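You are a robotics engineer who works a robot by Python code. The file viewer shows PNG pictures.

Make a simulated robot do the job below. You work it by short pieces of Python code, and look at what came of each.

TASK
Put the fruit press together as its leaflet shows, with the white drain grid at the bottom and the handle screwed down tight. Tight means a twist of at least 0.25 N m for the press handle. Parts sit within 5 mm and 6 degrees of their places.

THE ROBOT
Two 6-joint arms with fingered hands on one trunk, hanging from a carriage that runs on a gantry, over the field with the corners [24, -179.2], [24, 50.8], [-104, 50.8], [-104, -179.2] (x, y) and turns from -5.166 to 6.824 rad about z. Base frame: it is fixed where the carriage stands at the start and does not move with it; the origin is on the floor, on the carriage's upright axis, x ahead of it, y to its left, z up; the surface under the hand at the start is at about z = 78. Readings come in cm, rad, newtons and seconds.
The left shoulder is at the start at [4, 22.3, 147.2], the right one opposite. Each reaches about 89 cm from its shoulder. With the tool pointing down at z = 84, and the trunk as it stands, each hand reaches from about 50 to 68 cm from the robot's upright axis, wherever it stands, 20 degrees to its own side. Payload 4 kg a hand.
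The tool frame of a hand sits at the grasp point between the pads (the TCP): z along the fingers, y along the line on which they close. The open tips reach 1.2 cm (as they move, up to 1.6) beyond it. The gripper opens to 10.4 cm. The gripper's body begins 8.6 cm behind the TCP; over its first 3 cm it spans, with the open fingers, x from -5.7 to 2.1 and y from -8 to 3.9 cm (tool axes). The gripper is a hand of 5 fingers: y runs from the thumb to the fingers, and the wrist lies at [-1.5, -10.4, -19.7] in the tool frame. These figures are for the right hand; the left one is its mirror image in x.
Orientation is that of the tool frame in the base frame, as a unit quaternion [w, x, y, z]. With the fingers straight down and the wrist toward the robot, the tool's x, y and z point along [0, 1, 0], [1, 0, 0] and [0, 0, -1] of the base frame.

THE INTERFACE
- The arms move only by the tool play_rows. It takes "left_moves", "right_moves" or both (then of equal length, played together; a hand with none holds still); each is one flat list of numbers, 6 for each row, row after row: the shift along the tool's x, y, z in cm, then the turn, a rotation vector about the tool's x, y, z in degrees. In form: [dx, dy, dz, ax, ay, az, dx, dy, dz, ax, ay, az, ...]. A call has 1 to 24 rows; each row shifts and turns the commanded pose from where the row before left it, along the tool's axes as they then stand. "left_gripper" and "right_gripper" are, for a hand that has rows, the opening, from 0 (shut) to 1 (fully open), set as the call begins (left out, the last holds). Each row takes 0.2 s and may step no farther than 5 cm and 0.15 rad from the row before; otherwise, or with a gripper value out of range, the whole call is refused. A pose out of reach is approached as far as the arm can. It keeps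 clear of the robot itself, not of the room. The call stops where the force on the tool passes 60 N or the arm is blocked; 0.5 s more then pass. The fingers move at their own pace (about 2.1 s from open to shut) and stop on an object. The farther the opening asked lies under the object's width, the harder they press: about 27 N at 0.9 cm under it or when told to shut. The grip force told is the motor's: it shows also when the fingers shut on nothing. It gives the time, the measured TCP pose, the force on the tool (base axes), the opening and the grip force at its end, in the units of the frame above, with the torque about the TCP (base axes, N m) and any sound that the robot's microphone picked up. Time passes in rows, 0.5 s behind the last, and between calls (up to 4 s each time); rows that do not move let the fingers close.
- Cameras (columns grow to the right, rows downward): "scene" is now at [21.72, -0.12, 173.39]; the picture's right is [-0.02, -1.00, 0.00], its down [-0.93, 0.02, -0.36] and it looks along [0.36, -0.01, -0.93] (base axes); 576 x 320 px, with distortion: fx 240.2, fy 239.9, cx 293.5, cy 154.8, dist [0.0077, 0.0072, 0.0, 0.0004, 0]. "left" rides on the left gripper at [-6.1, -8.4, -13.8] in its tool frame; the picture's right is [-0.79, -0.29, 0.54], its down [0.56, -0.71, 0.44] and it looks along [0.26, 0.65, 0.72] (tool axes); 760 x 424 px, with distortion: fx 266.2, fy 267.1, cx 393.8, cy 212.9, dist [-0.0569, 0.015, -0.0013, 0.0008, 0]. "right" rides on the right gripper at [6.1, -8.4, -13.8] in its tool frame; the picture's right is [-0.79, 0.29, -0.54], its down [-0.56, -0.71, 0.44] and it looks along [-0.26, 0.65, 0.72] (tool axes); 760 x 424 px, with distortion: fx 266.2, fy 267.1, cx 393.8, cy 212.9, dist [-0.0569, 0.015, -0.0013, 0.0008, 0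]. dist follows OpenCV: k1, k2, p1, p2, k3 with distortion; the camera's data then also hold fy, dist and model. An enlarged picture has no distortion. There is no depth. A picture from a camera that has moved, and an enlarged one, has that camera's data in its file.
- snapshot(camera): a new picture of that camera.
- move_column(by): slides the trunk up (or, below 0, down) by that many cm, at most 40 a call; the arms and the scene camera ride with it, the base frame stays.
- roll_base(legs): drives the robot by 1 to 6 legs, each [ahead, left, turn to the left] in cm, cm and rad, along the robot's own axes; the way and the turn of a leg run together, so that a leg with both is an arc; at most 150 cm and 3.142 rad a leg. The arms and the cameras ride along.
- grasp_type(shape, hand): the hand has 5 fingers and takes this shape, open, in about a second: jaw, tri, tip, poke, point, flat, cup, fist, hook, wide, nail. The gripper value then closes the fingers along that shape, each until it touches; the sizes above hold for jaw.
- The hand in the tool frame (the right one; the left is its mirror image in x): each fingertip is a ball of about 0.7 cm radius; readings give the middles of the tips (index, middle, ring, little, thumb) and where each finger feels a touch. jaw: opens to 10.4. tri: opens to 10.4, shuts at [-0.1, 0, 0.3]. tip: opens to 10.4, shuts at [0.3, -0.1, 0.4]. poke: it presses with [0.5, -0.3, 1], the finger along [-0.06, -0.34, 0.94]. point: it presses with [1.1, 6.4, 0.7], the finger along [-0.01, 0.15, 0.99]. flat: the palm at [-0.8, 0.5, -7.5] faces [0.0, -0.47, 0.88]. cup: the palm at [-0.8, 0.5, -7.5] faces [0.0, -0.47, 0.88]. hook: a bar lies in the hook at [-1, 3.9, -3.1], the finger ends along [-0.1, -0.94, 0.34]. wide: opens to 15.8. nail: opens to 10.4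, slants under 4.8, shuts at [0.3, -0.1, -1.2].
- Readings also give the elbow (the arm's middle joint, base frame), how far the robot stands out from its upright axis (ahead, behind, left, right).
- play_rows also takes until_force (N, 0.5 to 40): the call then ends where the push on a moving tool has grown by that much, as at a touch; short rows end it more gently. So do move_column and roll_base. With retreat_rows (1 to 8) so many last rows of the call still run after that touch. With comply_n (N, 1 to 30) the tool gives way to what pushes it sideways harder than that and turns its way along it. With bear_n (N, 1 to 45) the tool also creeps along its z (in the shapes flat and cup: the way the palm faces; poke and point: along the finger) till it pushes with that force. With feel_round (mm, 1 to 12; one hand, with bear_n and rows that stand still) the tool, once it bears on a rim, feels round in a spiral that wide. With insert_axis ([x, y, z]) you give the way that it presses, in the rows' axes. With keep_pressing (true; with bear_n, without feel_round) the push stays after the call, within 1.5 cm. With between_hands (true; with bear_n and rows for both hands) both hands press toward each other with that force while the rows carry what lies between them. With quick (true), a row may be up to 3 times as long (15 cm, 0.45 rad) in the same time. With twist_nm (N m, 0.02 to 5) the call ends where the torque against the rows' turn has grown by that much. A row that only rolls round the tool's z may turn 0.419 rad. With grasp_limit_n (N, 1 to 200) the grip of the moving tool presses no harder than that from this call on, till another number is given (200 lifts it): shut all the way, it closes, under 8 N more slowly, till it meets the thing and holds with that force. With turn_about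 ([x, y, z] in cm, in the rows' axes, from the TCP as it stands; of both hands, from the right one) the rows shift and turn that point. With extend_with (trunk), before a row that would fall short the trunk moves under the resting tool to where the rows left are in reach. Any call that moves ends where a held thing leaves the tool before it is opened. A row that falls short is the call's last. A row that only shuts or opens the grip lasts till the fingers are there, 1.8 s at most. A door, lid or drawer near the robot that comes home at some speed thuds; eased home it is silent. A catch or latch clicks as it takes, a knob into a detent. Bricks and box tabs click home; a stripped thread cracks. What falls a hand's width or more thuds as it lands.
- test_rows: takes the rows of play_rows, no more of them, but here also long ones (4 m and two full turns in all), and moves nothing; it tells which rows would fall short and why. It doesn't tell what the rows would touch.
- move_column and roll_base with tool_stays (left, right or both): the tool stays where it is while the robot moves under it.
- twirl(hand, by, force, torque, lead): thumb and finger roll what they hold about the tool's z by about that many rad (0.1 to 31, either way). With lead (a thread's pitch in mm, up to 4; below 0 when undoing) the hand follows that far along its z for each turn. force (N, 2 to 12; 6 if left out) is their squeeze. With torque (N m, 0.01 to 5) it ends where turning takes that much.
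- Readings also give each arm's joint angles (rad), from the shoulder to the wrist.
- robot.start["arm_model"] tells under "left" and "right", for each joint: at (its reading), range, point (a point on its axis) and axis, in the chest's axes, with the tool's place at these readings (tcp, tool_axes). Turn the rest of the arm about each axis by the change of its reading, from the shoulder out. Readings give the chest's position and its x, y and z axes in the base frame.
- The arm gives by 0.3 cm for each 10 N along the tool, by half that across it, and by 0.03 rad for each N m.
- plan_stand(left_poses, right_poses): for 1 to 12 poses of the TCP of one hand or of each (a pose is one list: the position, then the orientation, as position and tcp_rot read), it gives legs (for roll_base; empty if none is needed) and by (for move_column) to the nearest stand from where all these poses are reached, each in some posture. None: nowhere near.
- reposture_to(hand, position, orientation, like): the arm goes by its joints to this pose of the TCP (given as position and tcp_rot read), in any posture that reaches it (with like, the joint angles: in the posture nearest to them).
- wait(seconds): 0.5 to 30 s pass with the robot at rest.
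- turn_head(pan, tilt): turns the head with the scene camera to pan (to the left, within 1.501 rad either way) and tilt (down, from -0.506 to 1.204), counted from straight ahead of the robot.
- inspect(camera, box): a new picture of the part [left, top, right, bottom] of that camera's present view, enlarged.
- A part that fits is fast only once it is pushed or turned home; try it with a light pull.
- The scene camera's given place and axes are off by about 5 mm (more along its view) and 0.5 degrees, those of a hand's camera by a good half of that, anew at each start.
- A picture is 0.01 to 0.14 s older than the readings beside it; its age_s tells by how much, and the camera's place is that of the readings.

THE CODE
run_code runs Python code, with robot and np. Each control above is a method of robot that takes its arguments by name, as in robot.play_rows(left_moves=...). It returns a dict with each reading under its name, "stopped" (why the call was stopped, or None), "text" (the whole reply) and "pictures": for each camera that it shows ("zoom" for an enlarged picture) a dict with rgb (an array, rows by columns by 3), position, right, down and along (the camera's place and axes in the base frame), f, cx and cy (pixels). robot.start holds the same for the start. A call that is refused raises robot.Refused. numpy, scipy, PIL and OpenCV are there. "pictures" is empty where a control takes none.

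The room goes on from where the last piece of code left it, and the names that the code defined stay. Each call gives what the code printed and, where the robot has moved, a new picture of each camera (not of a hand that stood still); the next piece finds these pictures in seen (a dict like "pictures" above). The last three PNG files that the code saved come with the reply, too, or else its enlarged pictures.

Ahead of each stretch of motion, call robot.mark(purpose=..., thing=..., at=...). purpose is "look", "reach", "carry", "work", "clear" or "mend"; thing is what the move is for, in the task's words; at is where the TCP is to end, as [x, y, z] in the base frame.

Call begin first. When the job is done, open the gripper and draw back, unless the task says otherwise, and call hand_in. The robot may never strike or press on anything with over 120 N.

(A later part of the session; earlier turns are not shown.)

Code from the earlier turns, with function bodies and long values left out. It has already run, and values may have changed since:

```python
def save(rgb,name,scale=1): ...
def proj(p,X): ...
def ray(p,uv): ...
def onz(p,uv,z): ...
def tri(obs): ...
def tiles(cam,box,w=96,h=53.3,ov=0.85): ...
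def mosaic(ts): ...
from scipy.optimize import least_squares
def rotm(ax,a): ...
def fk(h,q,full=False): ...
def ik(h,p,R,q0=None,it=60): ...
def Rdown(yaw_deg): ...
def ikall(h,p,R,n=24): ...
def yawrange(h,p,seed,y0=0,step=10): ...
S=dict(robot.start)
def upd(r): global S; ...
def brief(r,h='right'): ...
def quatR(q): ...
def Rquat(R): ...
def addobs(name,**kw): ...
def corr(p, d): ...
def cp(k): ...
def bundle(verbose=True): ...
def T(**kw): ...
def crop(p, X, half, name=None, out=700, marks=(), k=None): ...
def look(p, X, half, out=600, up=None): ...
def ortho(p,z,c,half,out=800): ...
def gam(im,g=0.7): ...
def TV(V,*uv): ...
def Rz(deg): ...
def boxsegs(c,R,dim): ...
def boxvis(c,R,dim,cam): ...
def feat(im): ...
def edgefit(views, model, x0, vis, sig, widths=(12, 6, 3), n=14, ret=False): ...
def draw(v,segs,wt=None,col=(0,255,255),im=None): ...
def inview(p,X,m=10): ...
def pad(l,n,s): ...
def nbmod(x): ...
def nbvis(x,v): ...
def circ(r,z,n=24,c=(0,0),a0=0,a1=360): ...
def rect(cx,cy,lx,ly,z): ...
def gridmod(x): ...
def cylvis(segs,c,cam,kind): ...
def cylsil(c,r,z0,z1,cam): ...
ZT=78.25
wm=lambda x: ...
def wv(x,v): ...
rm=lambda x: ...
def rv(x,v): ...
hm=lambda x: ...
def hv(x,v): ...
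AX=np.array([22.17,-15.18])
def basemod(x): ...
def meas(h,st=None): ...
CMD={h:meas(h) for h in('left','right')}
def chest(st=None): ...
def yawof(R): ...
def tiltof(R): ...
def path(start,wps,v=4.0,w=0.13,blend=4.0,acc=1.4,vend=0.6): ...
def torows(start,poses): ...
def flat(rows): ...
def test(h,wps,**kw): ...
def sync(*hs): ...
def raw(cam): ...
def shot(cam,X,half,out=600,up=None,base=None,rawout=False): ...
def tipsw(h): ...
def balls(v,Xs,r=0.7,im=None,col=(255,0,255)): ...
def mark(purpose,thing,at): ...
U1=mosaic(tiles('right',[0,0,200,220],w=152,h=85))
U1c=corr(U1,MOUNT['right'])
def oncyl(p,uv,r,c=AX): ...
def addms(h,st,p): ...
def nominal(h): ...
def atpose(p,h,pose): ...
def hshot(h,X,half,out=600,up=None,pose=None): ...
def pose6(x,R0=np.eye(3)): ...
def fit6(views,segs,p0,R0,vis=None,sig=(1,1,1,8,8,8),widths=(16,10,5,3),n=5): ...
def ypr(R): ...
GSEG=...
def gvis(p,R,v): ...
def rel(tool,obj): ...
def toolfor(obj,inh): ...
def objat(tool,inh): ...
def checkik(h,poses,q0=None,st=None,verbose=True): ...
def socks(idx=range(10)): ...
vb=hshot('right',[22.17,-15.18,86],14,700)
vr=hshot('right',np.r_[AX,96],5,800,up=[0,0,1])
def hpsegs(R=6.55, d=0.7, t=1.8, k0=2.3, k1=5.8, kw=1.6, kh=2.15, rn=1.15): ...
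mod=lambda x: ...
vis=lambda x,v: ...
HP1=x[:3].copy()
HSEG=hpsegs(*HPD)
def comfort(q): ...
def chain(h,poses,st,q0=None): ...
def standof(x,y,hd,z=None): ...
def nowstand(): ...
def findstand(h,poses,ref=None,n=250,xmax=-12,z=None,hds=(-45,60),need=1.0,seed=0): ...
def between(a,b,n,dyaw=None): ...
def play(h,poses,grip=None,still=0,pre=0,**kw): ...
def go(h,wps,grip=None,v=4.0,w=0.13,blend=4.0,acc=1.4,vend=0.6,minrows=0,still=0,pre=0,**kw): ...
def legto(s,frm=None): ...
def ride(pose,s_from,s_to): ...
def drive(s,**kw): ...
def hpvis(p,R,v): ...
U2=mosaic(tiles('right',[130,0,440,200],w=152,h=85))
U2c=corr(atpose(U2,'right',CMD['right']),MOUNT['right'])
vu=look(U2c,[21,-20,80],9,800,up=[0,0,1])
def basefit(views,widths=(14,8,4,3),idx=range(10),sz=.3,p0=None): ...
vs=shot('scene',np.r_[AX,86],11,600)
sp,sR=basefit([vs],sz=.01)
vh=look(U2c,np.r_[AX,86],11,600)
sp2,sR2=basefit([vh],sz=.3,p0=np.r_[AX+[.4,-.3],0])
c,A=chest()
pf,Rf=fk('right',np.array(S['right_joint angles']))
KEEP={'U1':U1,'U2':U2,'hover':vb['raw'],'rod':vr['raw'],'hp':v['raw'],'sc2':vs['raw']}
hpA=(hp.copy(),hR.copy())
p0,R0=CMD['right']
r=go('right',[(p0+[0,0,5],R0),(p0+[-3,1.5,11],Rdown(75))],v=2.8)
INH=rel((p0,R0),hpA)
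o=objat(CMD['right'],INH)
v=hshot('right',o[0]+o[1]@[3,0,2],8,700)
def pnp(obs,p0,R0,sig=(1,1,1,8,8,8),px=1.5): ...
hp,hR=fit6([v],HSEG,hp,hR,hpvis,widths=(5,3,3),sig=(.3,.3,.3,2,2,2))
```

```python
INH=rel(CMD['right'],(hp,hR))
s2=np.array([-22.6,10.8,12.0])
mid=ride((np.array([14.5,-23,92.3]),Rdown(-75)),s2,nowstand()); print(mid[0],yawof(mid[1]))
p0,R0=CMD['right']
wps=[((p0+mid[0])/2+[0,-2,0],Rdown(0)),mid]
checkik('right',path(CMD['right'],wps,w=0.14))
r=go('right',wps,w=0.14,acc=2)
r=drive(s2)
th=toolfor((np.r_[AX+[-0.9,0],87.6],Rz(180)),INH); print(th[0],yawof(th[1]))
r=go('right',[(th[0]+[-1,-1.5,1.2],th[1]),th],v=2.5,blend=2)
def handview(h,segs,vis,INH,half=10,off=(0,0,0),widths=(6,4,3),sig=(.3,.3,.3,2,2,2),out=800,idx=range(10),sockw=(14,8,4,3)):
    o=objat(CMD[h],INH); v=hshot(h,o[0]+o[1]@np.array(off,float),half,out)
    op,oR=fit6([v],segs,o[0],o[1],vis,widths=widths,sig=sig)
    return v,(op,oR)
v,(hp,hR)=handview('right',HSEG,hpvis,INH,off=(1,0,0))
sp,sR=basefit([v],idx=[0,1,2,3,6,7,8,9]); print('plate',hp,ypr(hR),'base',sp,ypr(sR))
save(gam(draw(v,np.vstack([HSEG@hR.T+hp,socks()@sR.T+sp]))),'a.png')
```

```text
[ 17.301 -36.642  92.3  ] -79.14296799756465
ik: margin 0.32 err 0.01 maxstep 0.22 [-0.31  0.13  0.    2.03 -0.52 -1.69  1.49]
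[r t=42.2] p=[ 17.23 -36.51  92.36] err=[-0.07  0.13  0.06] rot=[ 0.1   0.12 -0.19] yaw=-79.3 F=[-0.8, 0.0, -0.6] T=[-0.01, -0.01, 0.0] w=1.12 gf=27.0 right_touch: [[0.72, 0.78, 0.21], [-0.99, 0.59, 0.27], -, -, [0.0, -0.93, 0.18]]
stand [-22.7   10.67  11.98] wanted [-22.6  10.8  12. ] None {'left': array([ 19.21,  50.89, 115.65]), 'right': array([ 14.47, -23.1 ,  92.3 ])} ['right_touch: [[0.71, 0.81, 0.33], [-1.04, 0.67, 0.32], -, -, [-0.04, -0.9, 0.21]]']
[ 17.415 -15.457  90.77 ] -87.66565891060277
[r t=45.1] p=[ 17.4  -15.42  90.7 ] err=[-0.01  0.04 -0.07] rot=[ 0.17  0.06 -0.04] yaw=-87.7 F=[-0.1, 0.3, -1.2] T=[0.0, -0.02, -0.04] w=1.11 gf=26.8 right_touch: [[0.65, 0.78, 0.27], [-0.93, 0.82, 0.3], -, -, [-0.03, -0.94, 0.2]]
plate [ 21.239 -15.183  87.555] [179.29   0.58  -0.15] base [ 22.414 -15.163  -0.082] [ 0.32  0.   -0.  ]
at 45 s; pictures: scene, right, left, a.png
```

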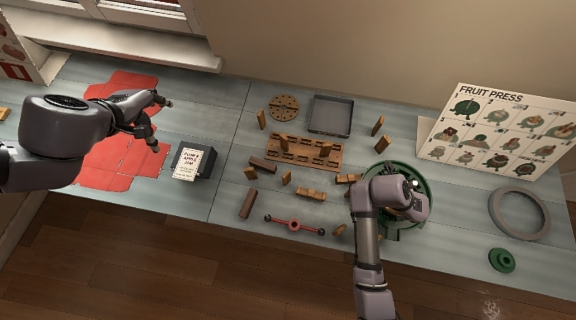

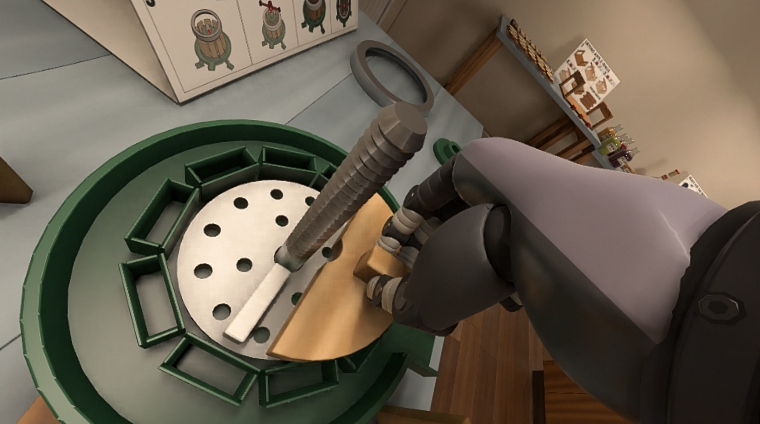

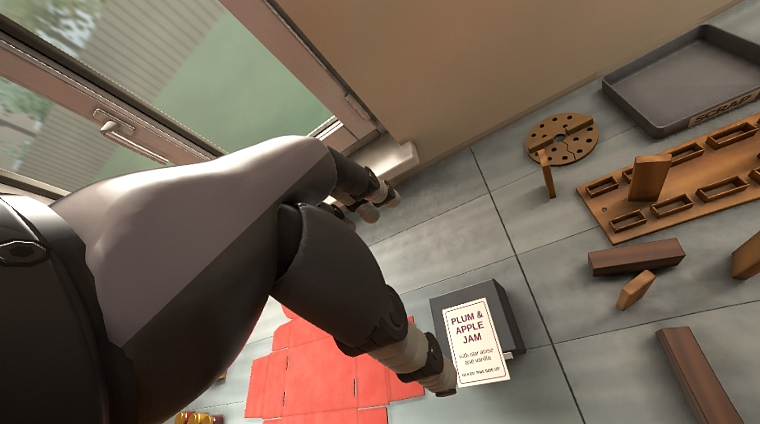

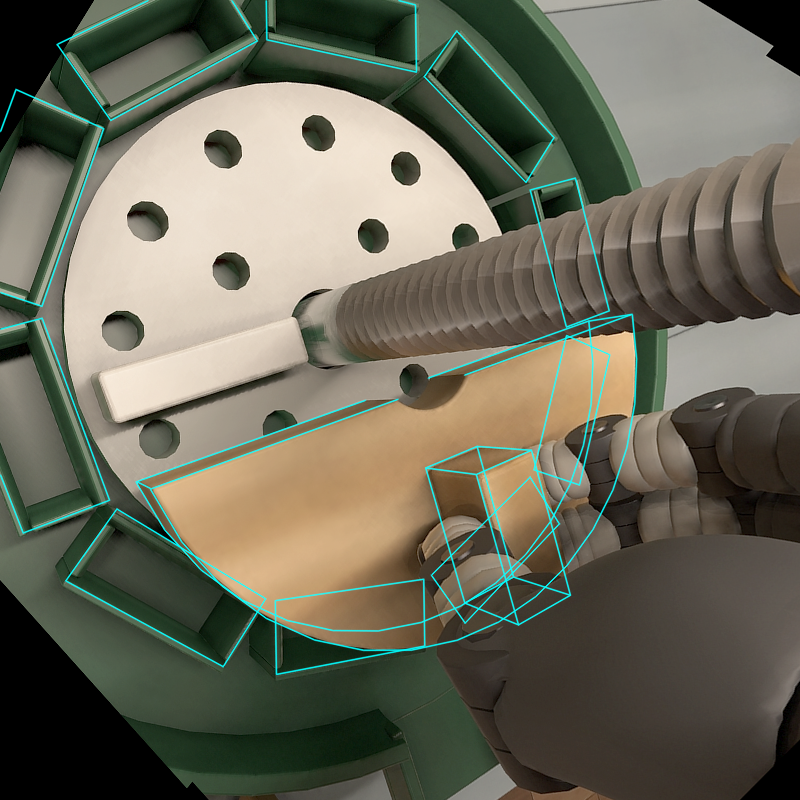

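```python
KEEP['hov2']=v['raw']
gp,gR=fit6([v],GSEG,np.r_[sp[:2],85.1],Rz(-90),lambda p,R,v:((GSEG.mean(1)@R.T)[:,0]>0.8)*1.,sig=(.5,.5,.3,.01,.01,2),widths=(10,6,3),n=3); print('grid',gp,ypr(gR))
INH=rel(CMD['right'],(hp,hR)); hd=ypr(gR)[0]-90
c=(gp[:2]+sp[:2])/2+[-0.14,0]
t1=toolfor((np.r_[c,87.1],Rz(hd)),INH); t2=toolfor((np.r_[c,84.7],Rz(hd)),INH)
mark('carry','half plate',t2[0]+[0,0,.4])
r=go('right',[t1,t2],v=0.6,blend=0.4,vend=0.3,until_force=3)
v,(hp,hR)=handview('right',HSEG,hpvis,INH,off=(1,0,0))
gp,gR=fit6([v],GSEG,gp,gR,lambda p,R,v:((GSEG.mean(1)@R.T)[:,0]>1.8)*1.,sig=(.5,.5,.3,.01,.01,2),widths=(14,10,6,3),n=3); print('grid',gp,ypr(gR)); print('plate',hp,ypr(hR))
save(gam(draw(v,np.vstack([HSEG@hR.T+hp,GSEG@gR.T+gp]))),'a.png')
```

```text
grid [ 22.382 -14.872  85.237] [-90.4  -0.   -0. ]
[r t=47.1] p=[ 18.54 -15.35  88.33] err=[ 0.14 -0.06  0.49] rot=[-0.21  0.03  0.25] yaw=-87.1 F=[-0.9, 0.7, 1.1] T=[-0.02, 0.01, -0.03] w=1.11 gf=26.8 STOP: stopped in row 6 (right hand): the force on the tool changed by as much as was asked; the commanded pose now lies on the row's line, as far along as the tool got right_touch: [[0.67, 0.67, 0.32], [-1.02, 0.7, 0.2], -, -, [-0.11, -0.86, 0.08]] stopped in row 6 (right hand): the force on the tool changed by as much as was asked; the commanded pose now lies on the row's line, as far along as the tool got
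grid [ 22.522 -14.935  85.18 ] [-90.62  -0.    -0.  ]
plate [ 22.46  -15.023  85.457] [-179.77   -1.2     0.32]
at 47 s; pictures: scene, right, a.png
```

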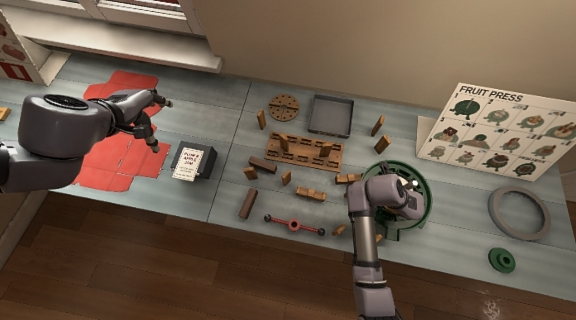

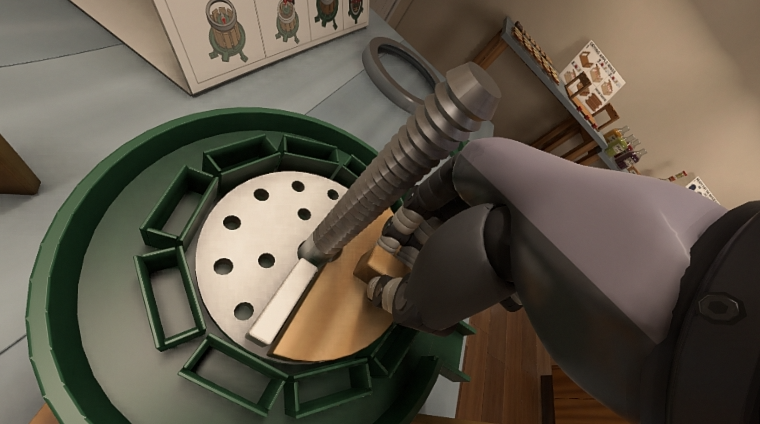

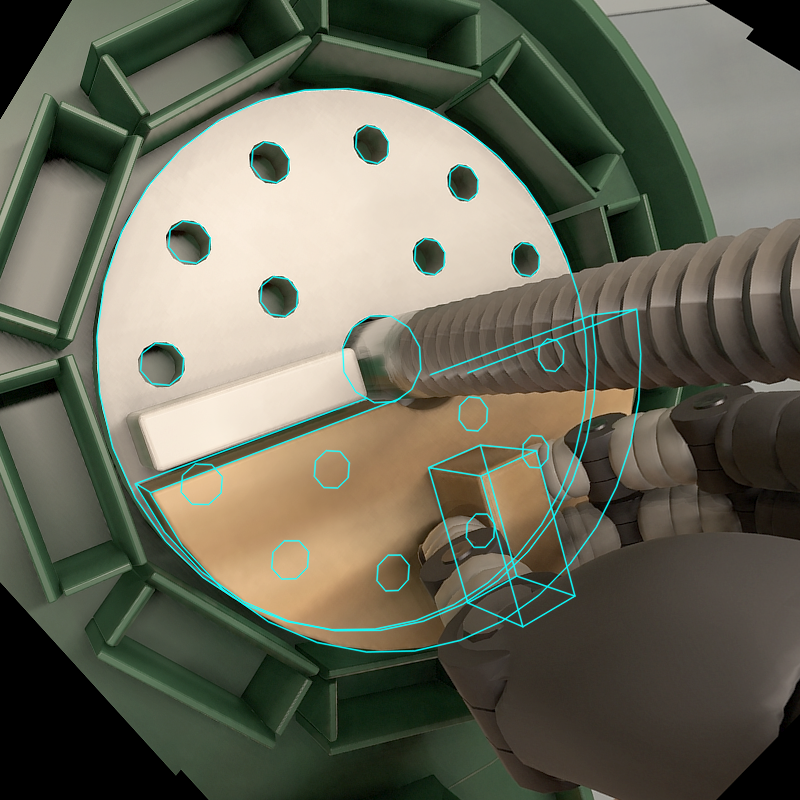

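```python
KEEP['seat2']=v['raw']
v1=look(U1c,[21,-22,79],5,500,up=[0,0,1]); u1=proj(v1,np.array([[21.861,-23.508,78.25],[21.811,-23.585,80.05]]))
p2,R2=pnp([(vu,[(.68,-6.54,0),(.68,-6.54,1.7),(.68,-.9,0)],[(408,562),(405,492),(312,440)])],np.array([17.25,-19.06,ZT]),Rz(41.6),sig=(1,1,.15,.01,.01,8))
p2,R2=fit6([vu],HSEG,p2,R2,lambda p,R,v: np.array([1 if (i in(0,1,2,16,18,19,20,21,34,36)) else 0 for i in range(len(HSEG))]),sig=(.5,.5,.15,.01,.01,3),widths=(5,3))
print(p2,ypr(R2),'corner',p2+R2@[.68,-6.54,0],'corner2',p2+R2@[.68,6.54,0])
for uv in [(135,338),(250,390),(400,420),(550,429),(700,424)]: print([oncyl(vu,uv,r,AX+[.4,-.2]).round(2) for r in (11.2,11.5,11.8)])
save(gam(draw(vu,HSEG@R2.T+p2),.55),'a.png')
def flatpose(tip,az,pitch,tt=np.array([-1,10.6,-1.9])):
    R=Rdown(az)@rotm([1,0,0],-np.radians(28-pitch)); return np.asarray(tip,float)-R@tt,R
R=flatpose([0,0,0],0,8)[1]; print(R@[0,.88,.47])
fp=[flatpose([24.5,-32,81.3],103,8),flatpose([22.3,-20.5,80.8],103,8),flatpose([28,-26.2,80.8],98,8),flatpose([31,-35,80.8],92,8),flatpose([31,-35,90],92,20)]
pk=[(np.array([29,-31,91]),Rdown(122)),(np.array([29,-31,81.4]),Rdown(122)),(np.array([28,-15.2,91]),Rdown(90)),(np.array([26.3,-15.2,88.4]),Rdown(90))]
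for z in (140.2,133):
    s,m=findstand('right',fp+pk,z=z,xmax=0,hds=(-20,90),n=300); print(z,s,m)
    for q,c in chain('right',fp+pk,standof(*s,z)): print('  ',q.round(2),round(c,2))
```

```text
pnp res [-1.2 -0.1  2.   2.3 -0.4 -7.4]
[ 17.456 -19.28   78.415] [41.3 -0.   0. ] corner [ 22.284 -23.744  78.415] corner2 [ 13.651 -13.918  78.415]
[array([ 17.58, -25.41,  83.71]), array([ 17.85, -25.87,  83.98]), array([ 18.1 , -26.3 ,  84.24])]
[array([ 20.28, -26.34,  83.58]), array([ 20.43, -26.68,  83.79]), array([ 20.59, -27.01,  84.  ])]
[array([ 23.1 , -26.57,  83.62]), array([ 23.19, -26.86,  83.8 ]), array([ 23.28, -27.16,  83.99])]
[array([ 25.56, -26.17,  83.67]), array([ 25.62, -26.47,  83.85]), array([ 25.67, -26.76,  84.03])]
[array([ 27.9 , -25.23,  83.65]), array([ 27.92, -25.56,  83.84]), array([ 27.94, -25.89,  84.04])]
[ 0.988  0.    -0.141]
140.2 [-15.505 -18.398  23.691] 0.9940927714501013
   [-0.05  0.6   0.    1.06  1.68 -1.42 -2.03] 1.89
   [-0.11  0.4   0.    1.32  1.46 -1.32 -1.82] 2.55
   [ 0.    0.51  0.    1.09  1.6  -1.33 -1.91] 1.98
   [ 0.1   0.62  0.    0.77  1.75 -1.38 -2.09] 1.18
   [-0.34  0.95  0.    1.62  1.77 -1.05 -1.5 ] 0.99
   [-0.01  0.46  0.    1.87  1.14 -1.78 -1.42] 1.11
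   [ 0.03  0.33  0.    1.55  0.97 -1.66 -1.69] 1.68
   [ 0.01 -0.11  0.    1.92  0.48 -1.64 -1.06] 1.18
   [-0.05 -0.13  0.    1.89  0.46 -1.58 -1.11] 1.09
133 [-33.081 -36.298  39.77 ] 1.007566009869758
   [ 0.15  0.65  0.    1.05  1.71 -1.31 -1.72] 1.86
   [ 0.21  0.44  0.    1.16  1.45 -1.24 -1.55] 2.15
   [ 0.29  0.55  0.    0.95  1.58 -1.24 -1.66] 1.63
   [ 0.24  0.69  0.    0.83  1.77 -1.24 -1.77] 1.32
   [-0.04  0.95  0.    1.52  1.66 -1.09 -1.16] 1.01
   [ 0.46  0.47  0.    1.43  1.11 -1.8  -1.31] 1.02
   [ 0.48  0.38  0.    1.12  0.99 -1.63 -1.56] 1.84
   [ 0.53  0.09  0.    1.41  0.58 -1.51 -0.81] 1.98
   [ 0.48  0.07  0.    1.42  0.55 -1.47 -0.83] 1.88
at 47 s; pictures: a.png
```

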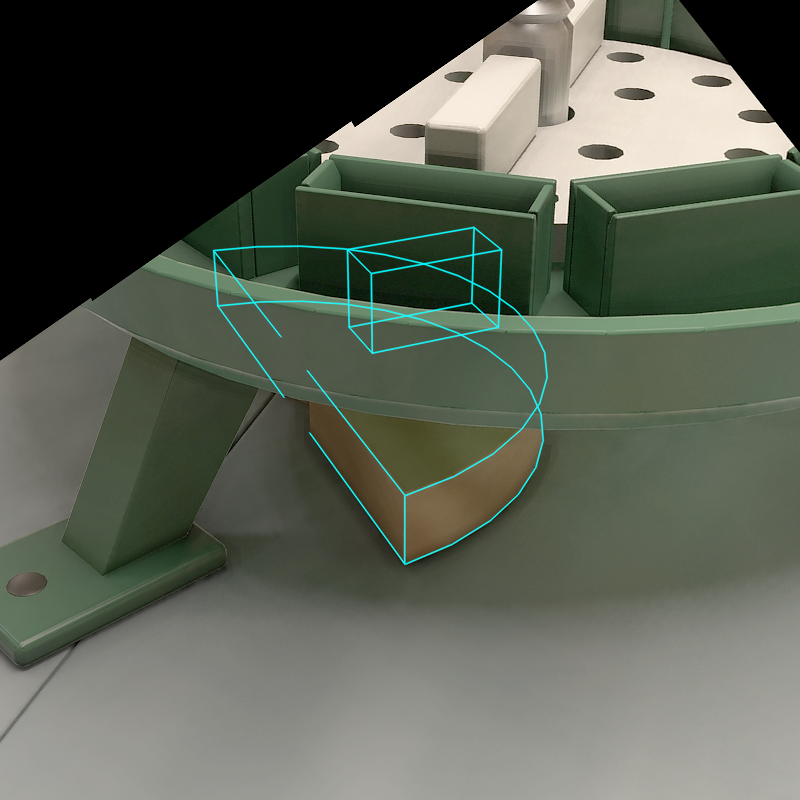

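```python
s3=np.array([-15.5,-18.4,23.7])
pre=ride((np.array([25.5,-47,94.]),Rdown(103)),s3,nowstand()); print(pre[0],yawof(pre[1]))
p0,R0=CMD['right']
wps=[(p0+[-0.7,0,4.5],R0),(np.array([13.,-18,94.5]),Rdown(-60)),(np.array([12.,-22,94.3]),Rdown(15)),pre]
checkik('right',path(CMD['right'],wps,w=0.14))
mark('clear','half plate',pre[0])
r=go('right',wps,grip=0.29,pre=3,w=0.14,acc=2)
mark('reach','second half plate',[25.5,-47,94])
r=drive(s3)
r=upd(robot.grasp_type(shape="flat",hand="right")); print(r['right_fingertips'],r['right_position'],r['right_width'])
```

```text
[ 11.621 -25.618  94.   ] 91.2875119434605
ik: margin 0.04 err 2.24 maxstep 0.45 [-1.05  1.58  0.    1.68 -0.52  0.63  0.91]
Traceback (most recent call last):
  File "code45", line 8, in <module>
    r=go('right',wps,grip=0.29,pre=3,w=0.14,acc=2)
  File "code37", line 11, in go
    if e>0.3: raise Exception(f'own IK check fails: {e:.2f}')
              ^^^^^^^^^^^^^^^^^^^^^^^^^^^^^^^^^^^^^^^^^^^^^^^
Exception: own IK check fails: 2.31
at 47 s; pictures: none, as the robot has not moved
```

```python
for tgt,yw in (([18,-28,93.5],0),([18,-28,93.5],30),([18,-28,93.5],60),([17,-28,93.5],85)):
    mid=(np.array(tgt,float),Rdown(yw))
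    wps=[(p0+[-0.7,0,4.5],R0),(np.array([15.5,-21,93.5]),Rdown(-65)),mid]
    print(ride(mid,nowstand(),s3)[0].round(1),end=' '); checkik('right',path(CMD['right'],wps,w=0.14))
```

```text
[ 32.2 -48.   93.5] ik: margin 0.25 err 0.01 maxstep 0.15 [-0.88  1.13  0.    2.05 -0.   -0.62  1.3 ]
[ 32.2 -48.   93.5] ik: margin 0.14 err 0.61 maxstep 0.23 [-1.    1.4   0.    1.79 -0.45 -0.03  1.59]
[ 32.2 -48.   93.5] ik: margin 0.13 err 0.35 maxstep 0.31 [-0.67  1.24  0.    1.53 -0.98  0.64  1.59]
[ 31.3 -48.2  93.5] ik: margin 0.00 err 3.73 maxstep 0.33 [-1.15  1.79  0.    1.61  0.03  0.59  0.6 ]
at 47 s; pictures: none, as the robot has not moved
```

```python
mid=(np.array([18,-28,93.]),Rdown(-15))
wps=[(p0+[-0.7,0,4.3],R0),(np.array([15.8,-21,93.]),Rdown(-68)),mid]
_,_,q=checkik('right',path(CMD['right'],wps,w=0.14))
a=ride(mid,nowstand(),s3); fpre=flatpose([25,-32.5,88],103,10); print(fpre[0])
w2=[(np.array([32.,-41,88]),Rdown(55)),fpre]
ps=path(a,w2,w=0.14,blend=10); checkik('right',ps,q0=q,st=standof(*s3))
print(min(c for _,c in chain('right',ps,standof(*s3),q)))
```

```text
ik: margin 0.25 err 0.00 maxstep 0.13 [-0.71  0.86  0.    2.09  0.03 -0.91  1.19]
[ 26.161 -41.976  82.917]
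ik: margin 0.43 err 0.01 maxstep 0.27 [-0.24  0.77  0.    1.44  1.8  -1.31 -1.8 ]
1.2417940367006663
at 47 s; pictures: none, as the robot has not moved
```

```python
mark('clear','half plate',mid[0])
r=go('right',wps,grip=0.29,pre=3,w=0.14,acc=2)
mark('reach','second half plate',fpre[0])
r=drive(s3)
r=go('right',w2,w=0.14,blend=10,acc=2)
r=upd(robot.grasp_type(shape="flat",hand="right")); print(r['right_fingertips'],r['right_position'],r['right_width'],r['right_contact_force'])
print(tipsw('right'))
```

```text
[r t=51.8] p=[ 17.91 -28.04  93.09] err=[-0.09 -0.04  0.09] rot=[-0.05  0.25 -0.11] yaw=-15.1 F=[0.5, -0.1, 0.2] T=[-0.03, 0.03, -0.03] w=3.26 gf=0.1
stand [-15.27 -18.68  23.84] wanted [-15.5 -18.4  23.7] None {'left': array([ 17.53,  29.27, 115.67]), 'right': array([ 32.45, -48.27,  92.97])} []
[r t=57.8] p=[ 26.13 -42.03  83.1 ] err=[-0.03 -0.05  0.18] rot=[-0.08  0.17 -0.19] yaw=102.8 F=[-0.2, 0.9, 0.5] T=[0.0, 0.02, -0.01] w=3.26 gf=0.1
[[1.46, 9.39, -2.13], [-0.93, 9.88, -1.19], [-3.4, 8.93, -1.45], [-5.71, 6.47, -2.6], [4.51, 5.4, -4.52]] [26.13, -42.0, 83.11] 9.59 [-0.8, 0.7, 0.0]
[[ 22.897 -34.266  88.067]
 [ 25.061 -33.     87.324]
 [ 27.687 -33.417  87.272]
 [ 30.533 -35.54   87.594]
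 [ 20.92  -39.361  89.095]]
at 59 s; pictures: scene, right, left
```

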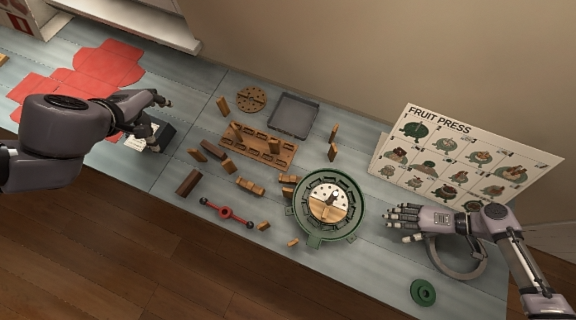

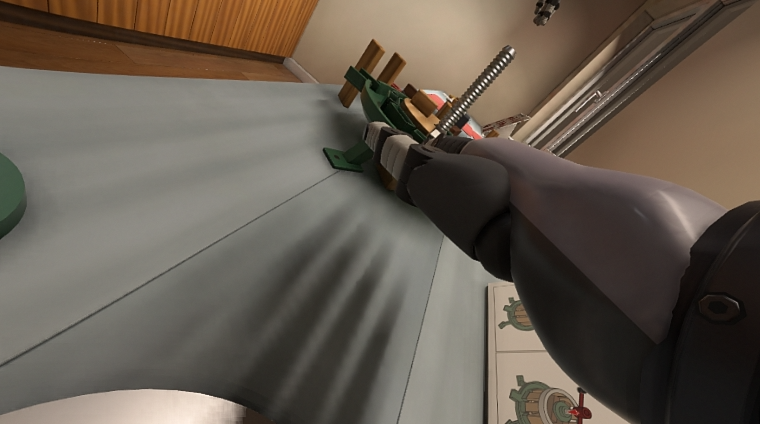

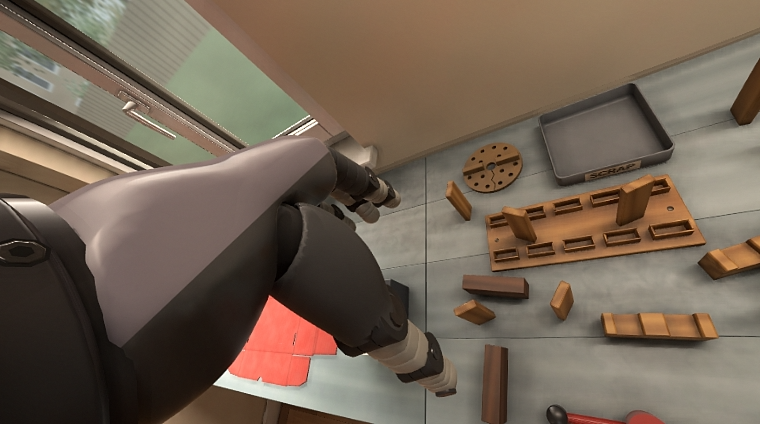

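```python
r=upd(robot.snapshot(camera='scene')); print(r.get('right_fingertips'),r.get('right_width'),r.get('time_s'))
tw=tipsw('right'); print(tw)
vs=shot('scene',[28,-48,90],22,900)
vh=hshot('right',tw[1],9,900,up=[0,0,1])
c,A=chest(); _,_,pj,aj=fk('right',np.array(S['right_joint angles']),True); print(c+pj@A.T)
save(np.hstack([balls(vs,np.vstack([tw,c+pj[3:]@A.T])),balls(vh,tw,im=gam(vh['rgb']))]),'a.png')
print(vh['position'])
```

```text
None None None
[[ 22.897 -34.266  88.067]
 [ 25.061 -33.     87.324]
 [ 27.687 -33.417  87.272]
 [ 30.533 -35.54   87.594]
 [ 20.92  -39.361  89.095]]
[[ -5.433 -31.042 140.12 ]
 [ -2.573 -37.508 140.12 ]
 [  4.077 -60.842 115.534]
 [ 12.943 -60.019 110.294]
 [ 31.13  -57.163  98.405]
 [ 30.123 -52.756  95.262]]
[ 23.135 -55.205  93.536]
at 59 s; pictures: a.png
```

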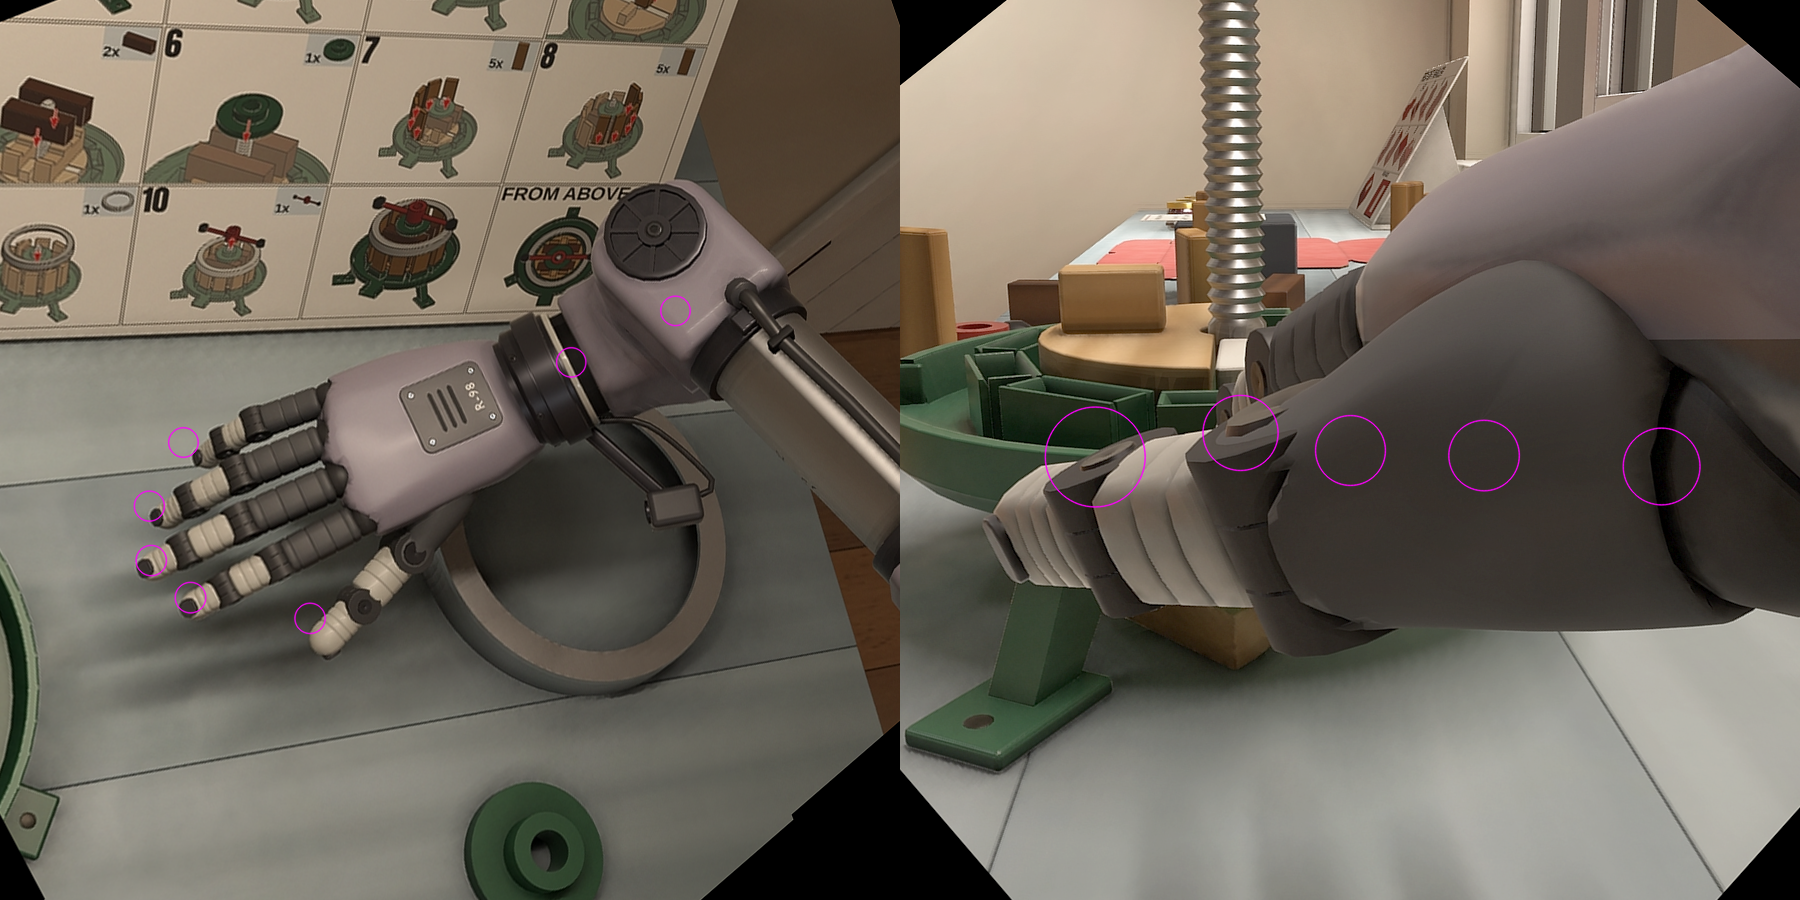

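```python
r=upd(robot.wait(seconds=0.5)); print(r.get('right_fingertips'),r.get('right_width'),r.get('time_s'))
tw=tipsw('right'); print(tw)
vs=shot('scene',[26,-42,89],12,900)
vh=hshot('right',tw[1],9,900,up=[0,0,1])
save(np.hstack([balls(vs,tw),balls(vh,tw,im=gam(vh['rgb']))]),'a.png')
```

```text
[[1.54, 9.55, -2.44], [-0.96, 10.57, -1.81], [-3.49, 9.68, -2.44], [-5.91, 7.56, -3.63], [3.98, 5.69, -4.68]] 9.59 59.2
[[ 22.828 -34.249  88.401]
 [ 25.01  -32.563  88.118]
 [ 27.708 -33.024  88.436]
 [ 30.593 -34.819  88.902]
 [ 21.407 -39.045  89.327]]
at 59 s; pictures: scene, a.png
```

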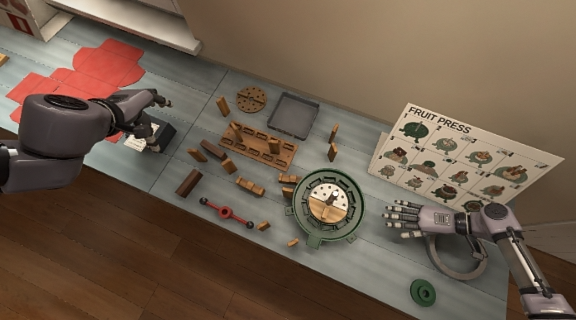

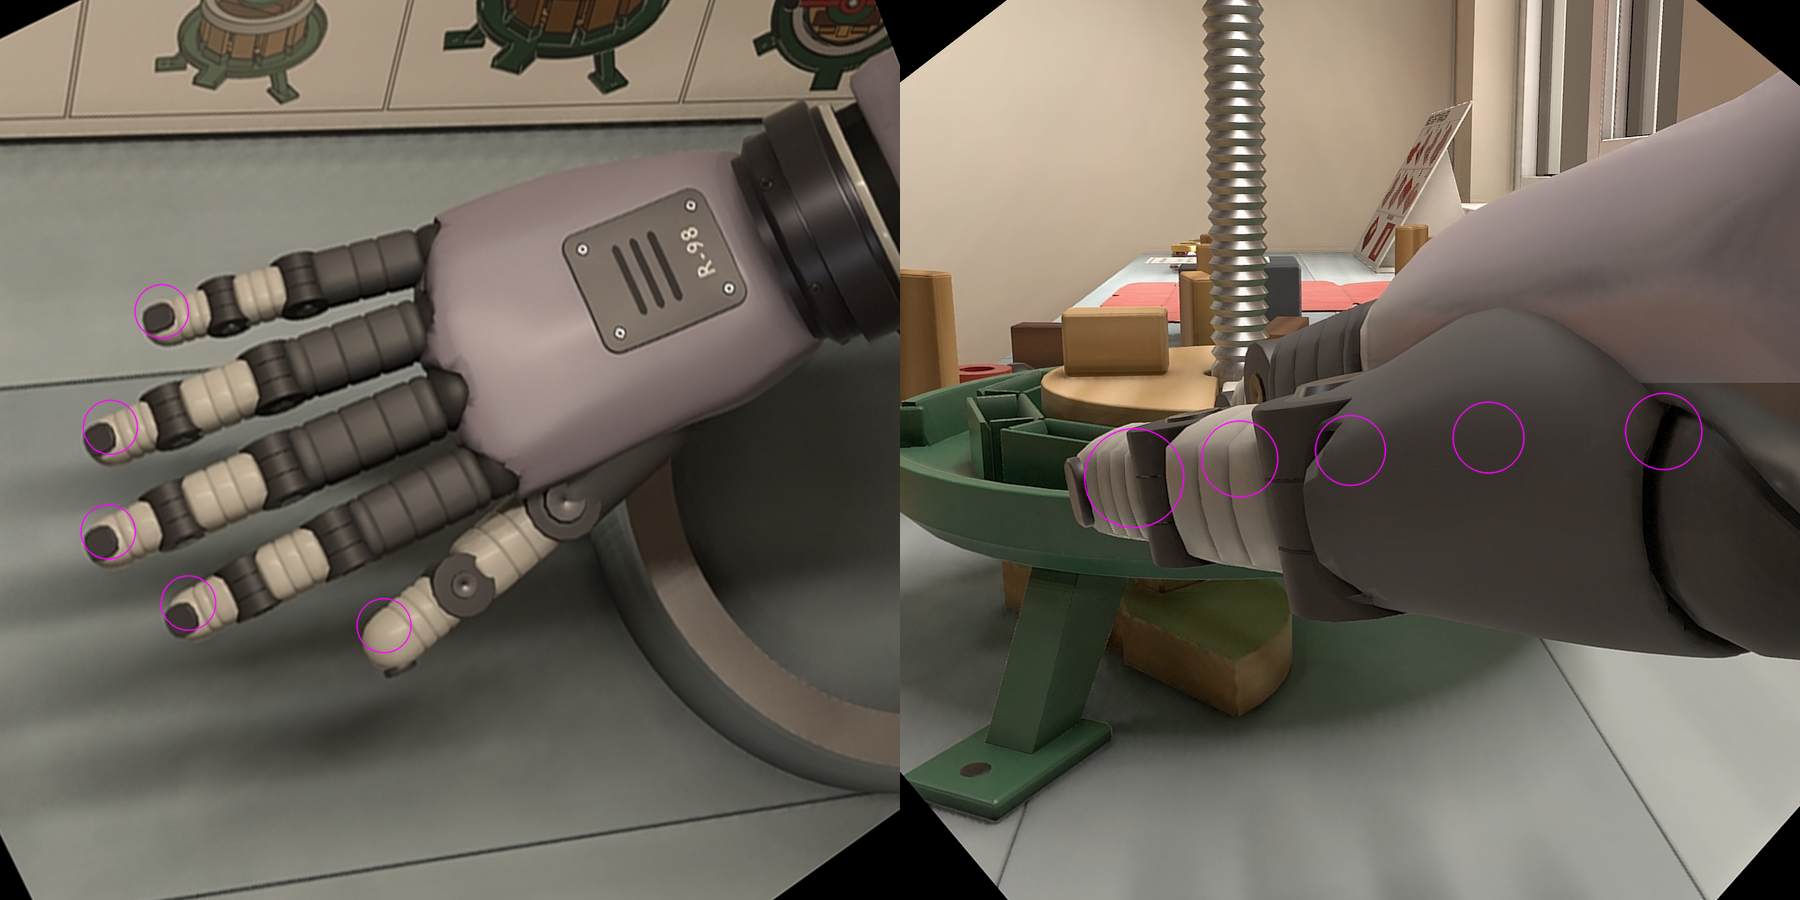

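```python
V=[vs,vh]
for n,a,b in [('index PIP top',(340,538),(1275,340)),('index MCP top',(520,480),(1385,300)),('thumb MCP top',(563,503),(1330,385)),('thumb IP top',(465,586),(1180,415))]:
    print(n,TV(V,a,b))
def atdist(v,uv,X):
    d=ray(v,np.array(uv,float)-[900,0]); t=np.linalg.norm((np.asarray(X)-v['position'])[:2])/np.linalg.norm(d[:2]); return v['position']+t*d
print('thumb MCP bottom',atdist(vh,(1320,618),[24,-44,0]),'thenar',atdist(vh,(1700,655),[25.5,-48,0]),atdist(vh,(1700,655),[26.5,-46,0]))
print('index PIP bottom/top',atdist(vh,(1255,400),[24.4,-38.5,0]),atdist(vh,(1262,342),[24.4,-38.5,0]))
TT=np.array(S['right_fingertips'][1])
```

```text
index PIP top (array([ 23.433, -37.692,  91.065]), [0.02, 0.02])
index MCP top (array([ 24.366, -42.491,  92.111]), [0.21, 0.21])
thumb MCP top (array([ 23.737, -43.819,  91.441]), [0.15, 0.15])
thumb IP top (array([ 22.056, -40.976,  90.584]), [0.16, 0.16])
thumb MCP bottom [ 23.756 -43.984  89.088] thenar [ 26.045 -48.202  90.417] [ 26.895 -46.154  89.505]
index PIP bottom/top [ 23.136 -38.452  90.303] [ 23.252 -38.453  91.15 ]
at 59 s; pictures: none, as the robot has not moved
```

```python
def fpose(tip,az,pitch): return flatpose(tip,az,pitch,TT)
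def simdrag(pathpts,L=7.5):
    pp=np.array(pathpts[0],float); o=p2[:2].copy(); a=41.3; com=o+3.2*Rz(a)[:2,0]; dmin=9
    out=np.vstack([HSEG[:16,0,:2],np.stack([np.full(20,.68),np.linspace(-6.54,6.54,20)],1)])
    d=(com-pp)/np.linalg.norm(com-pp); tail=pp+L*d; a0=np.degrees(np.arctan2(d[1],d[0])); loc=Rz(-a)[:2,:2]@(o-pp)
    for A_,B_ in zip(pathpts[:-1],pathpts[1:]):
        for t in np.linspace(0,1,40):
            pp=np.array(A_)+t*(np.array(B_)-A_); d=(tail-pp)/np.linalg.norm(tail-pp); tail=pp+L*d
            an=a+np.degrees(np.arctan2(d[1],d[0]))-a0; o2=pp+Rz(an)[:2,:2]@loc; W_=out@Rz(an)[:2,:2].T+o2
            dmin=min(dmin,np.linalg.norm(W_-[18.7,-24.8],axis=1).min())
    kn=o2+4.07*Rz(an)[:2,0]
    print('clear',round(dmin,2),'end angle',round(an,1),'knob',kn.round(1),'r',np.linalg.norm(kn-AX).round(1),'min r',np.linalg.norm(W_-AX,axis=1).min().round(1))
simdrag([(22.7,-21.9),(28,-27),(29.5,-38)]); simdrag([(22.7,-21.9),(27.5,-24.5),(29,-38)]); simdrag([(22.7,-21.9),(28.5,-25.5),(28.5,-39)])
f1=fpose([25.0,-28.5,81.15],110,3)
ps=path(CMD['right'],[fpose([25.3,-30,84],108,5),f1],v=2)
c,A=chest(); _,_,q=checkik('right',ps); print((c+fk('right',q,True)[2]@A.T)[3:])
print(np.array(S['right_fingertips'])@f1[1].T+f1[0], f1[0]+f1[1]@[6.1,-8.4,-13.8])
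```

```text
clear 2.46 end angle 25.9 knob [ 28.8 -32.3] r 18.4 min r 12.5
clear 2.75 end angle 23.8 knob [ 28.5 -32.3] r 18.2 min r 12.3
clear 3.09 end angle 18.8 knob [ 28.5 -33.3] r 19.2 min r 13.0
ik: margin 0.42 err 0.01 maxstep 0.15 [ 0.18  0.48  0.    0.77  1.55 -1.58 -2.18]
[[ 18.989 -50.17  103.551]
 [ 34.607 -53.336  88.507]
 [ 32.947 -48.765  85.925]]
[[ 23.058 -30.474  81.29 ]
 [ 25.    -28.5    81.15 ]
 [ 27.744 -28.643  81.345]
 [ 30.848 -30.093  81.527]
 [ 22.285 -35.485  81.689]] [ 25.979 -51.832  84.   ]
at 59 s; pictures: none, as the robot has not moved
```

```python
mark('reach','second half plate',fpose([22.7,-21.9,80.7],110,3)[0])
r=go('right',[fpose([25.3,-30,84],108,5),f1],v=1.5,until_force=3)
tw=tipsw('right'); print(tw)
vh=hshot('right',[22.5,-23,81],7,900,up=[0,0,1]); vs=shot('scene',[26,-38,82],20,900)
save(np.hstack([balls(vs,tw),balls(vh,tw,im=gam(draw(vh,HSEG@R2.T+p2),.55))]),'a.png')
```

```text
[r t=63.6] p=[ 27.03 -37.1   74.95] err=[-0.08  0.01 -0.09] rot=[0.1  0.05 0.07] yaw=110.1 F=[0.7, 0.0, 0.1] T=[0.0, 0.01, -0.01] w=9.59 gf=0.1
[[ 22.973 -30.478  81.213]
 [ 24.913 -28.502  81.074]
 [ 27.658 -28.642  81.266]
 [ 30.763 -30.089  81.444]
 [ 22.207 -35.491  81.603]]
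at 64 s; pictures: scene, right, a.png
```

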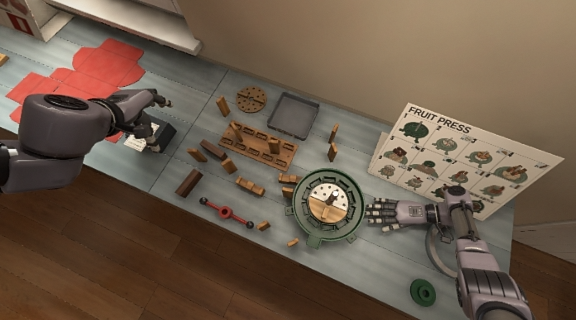

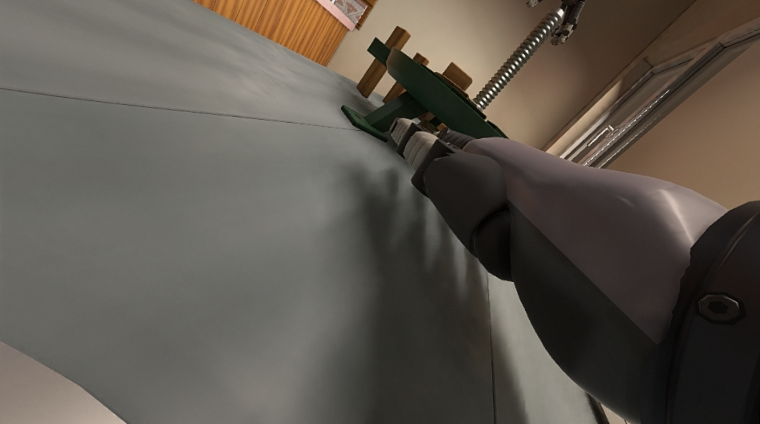

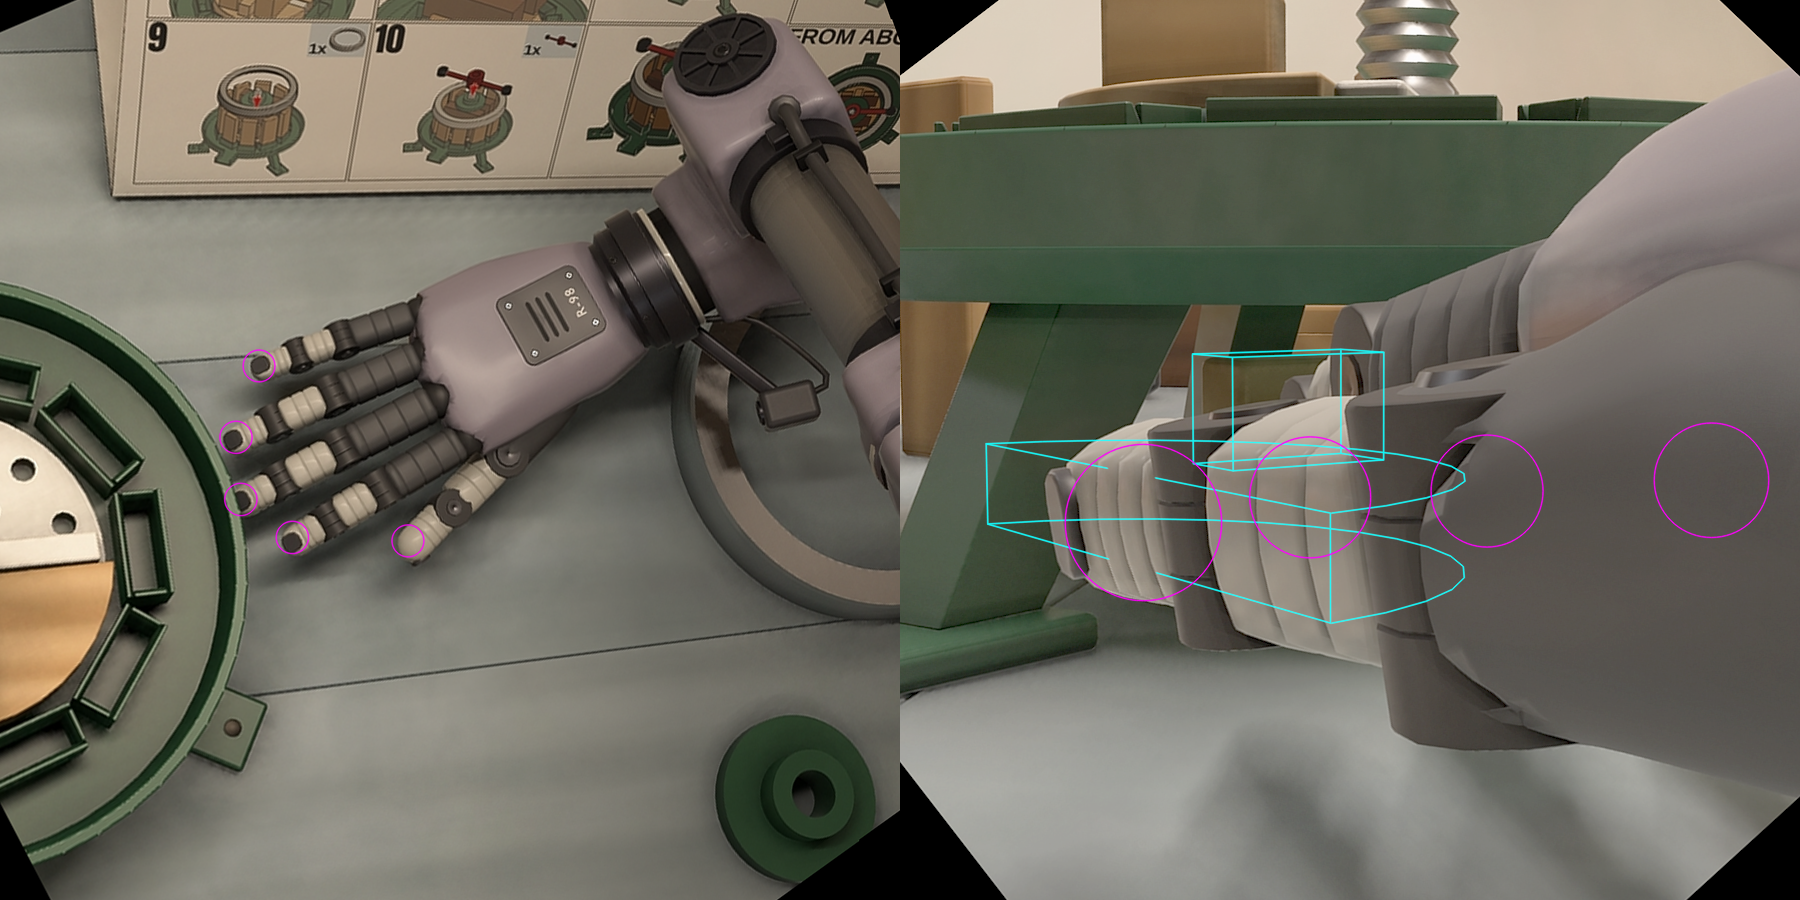

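```python
f2=fpose([22.7,-22.1,81.02],110,1)
r=go('right',[fpose([23.6,-24.7,81.05],110,1.3),f2],v=0.8,blend=1,vend=0.3,until_force=2)
print(tipsw('right')[1])
if not r['stopped']:
    r=go('right',[fpose([22.7,-22.1,80.0],110,1)],v=0.2,vend=0.15,until_force=3)
    print(tipsw('right')[1],r['right_fingertips'])
vh=hshot('right',[22.5,-23,81],7,800,up=[0,0,1])
save(balls(vh,tipsw('right'),im=gam(draw(vh,HSEG@R2.T+p2),.55)),'a.png')
```

```text
[r t=66.8] p=[ 24.62 -30.51  74.61] err=[-0.12 -0.    0.  ] rot=[ 0.06 -0.19  0.1 ] yaw=110.2 F=[0.5, -0.3, -0.2] T=[-0.02, -0.01, -0.02] w=9.59 gf=0.1
[ 22.546 -22.114  81.024]
[r t=68.5] p=[ 24.63 -30.48  73.58] err=[-0.11  0.03 -0.01] rot=[ 0.08 -0.3   0.07] yaw=110.2 F=[0.0, -0.6, 0.2] T=[0.05, 0.02, -0.01] w=9.59 gf=0.1 right_touch: [-, [-1.04, 10.52, -1.63], -, -, -]
[ 22.588 -22.054  80.337] [[1.54, 9.55, -2.44], [-1.01, 10.74, -2.11], [-3.49, 9.68, -2.44], [-5.91, 7.56, -3.63], [3.98, 5.69, -4.68]]
at 69 s; pictures: scene, right, a.png
```

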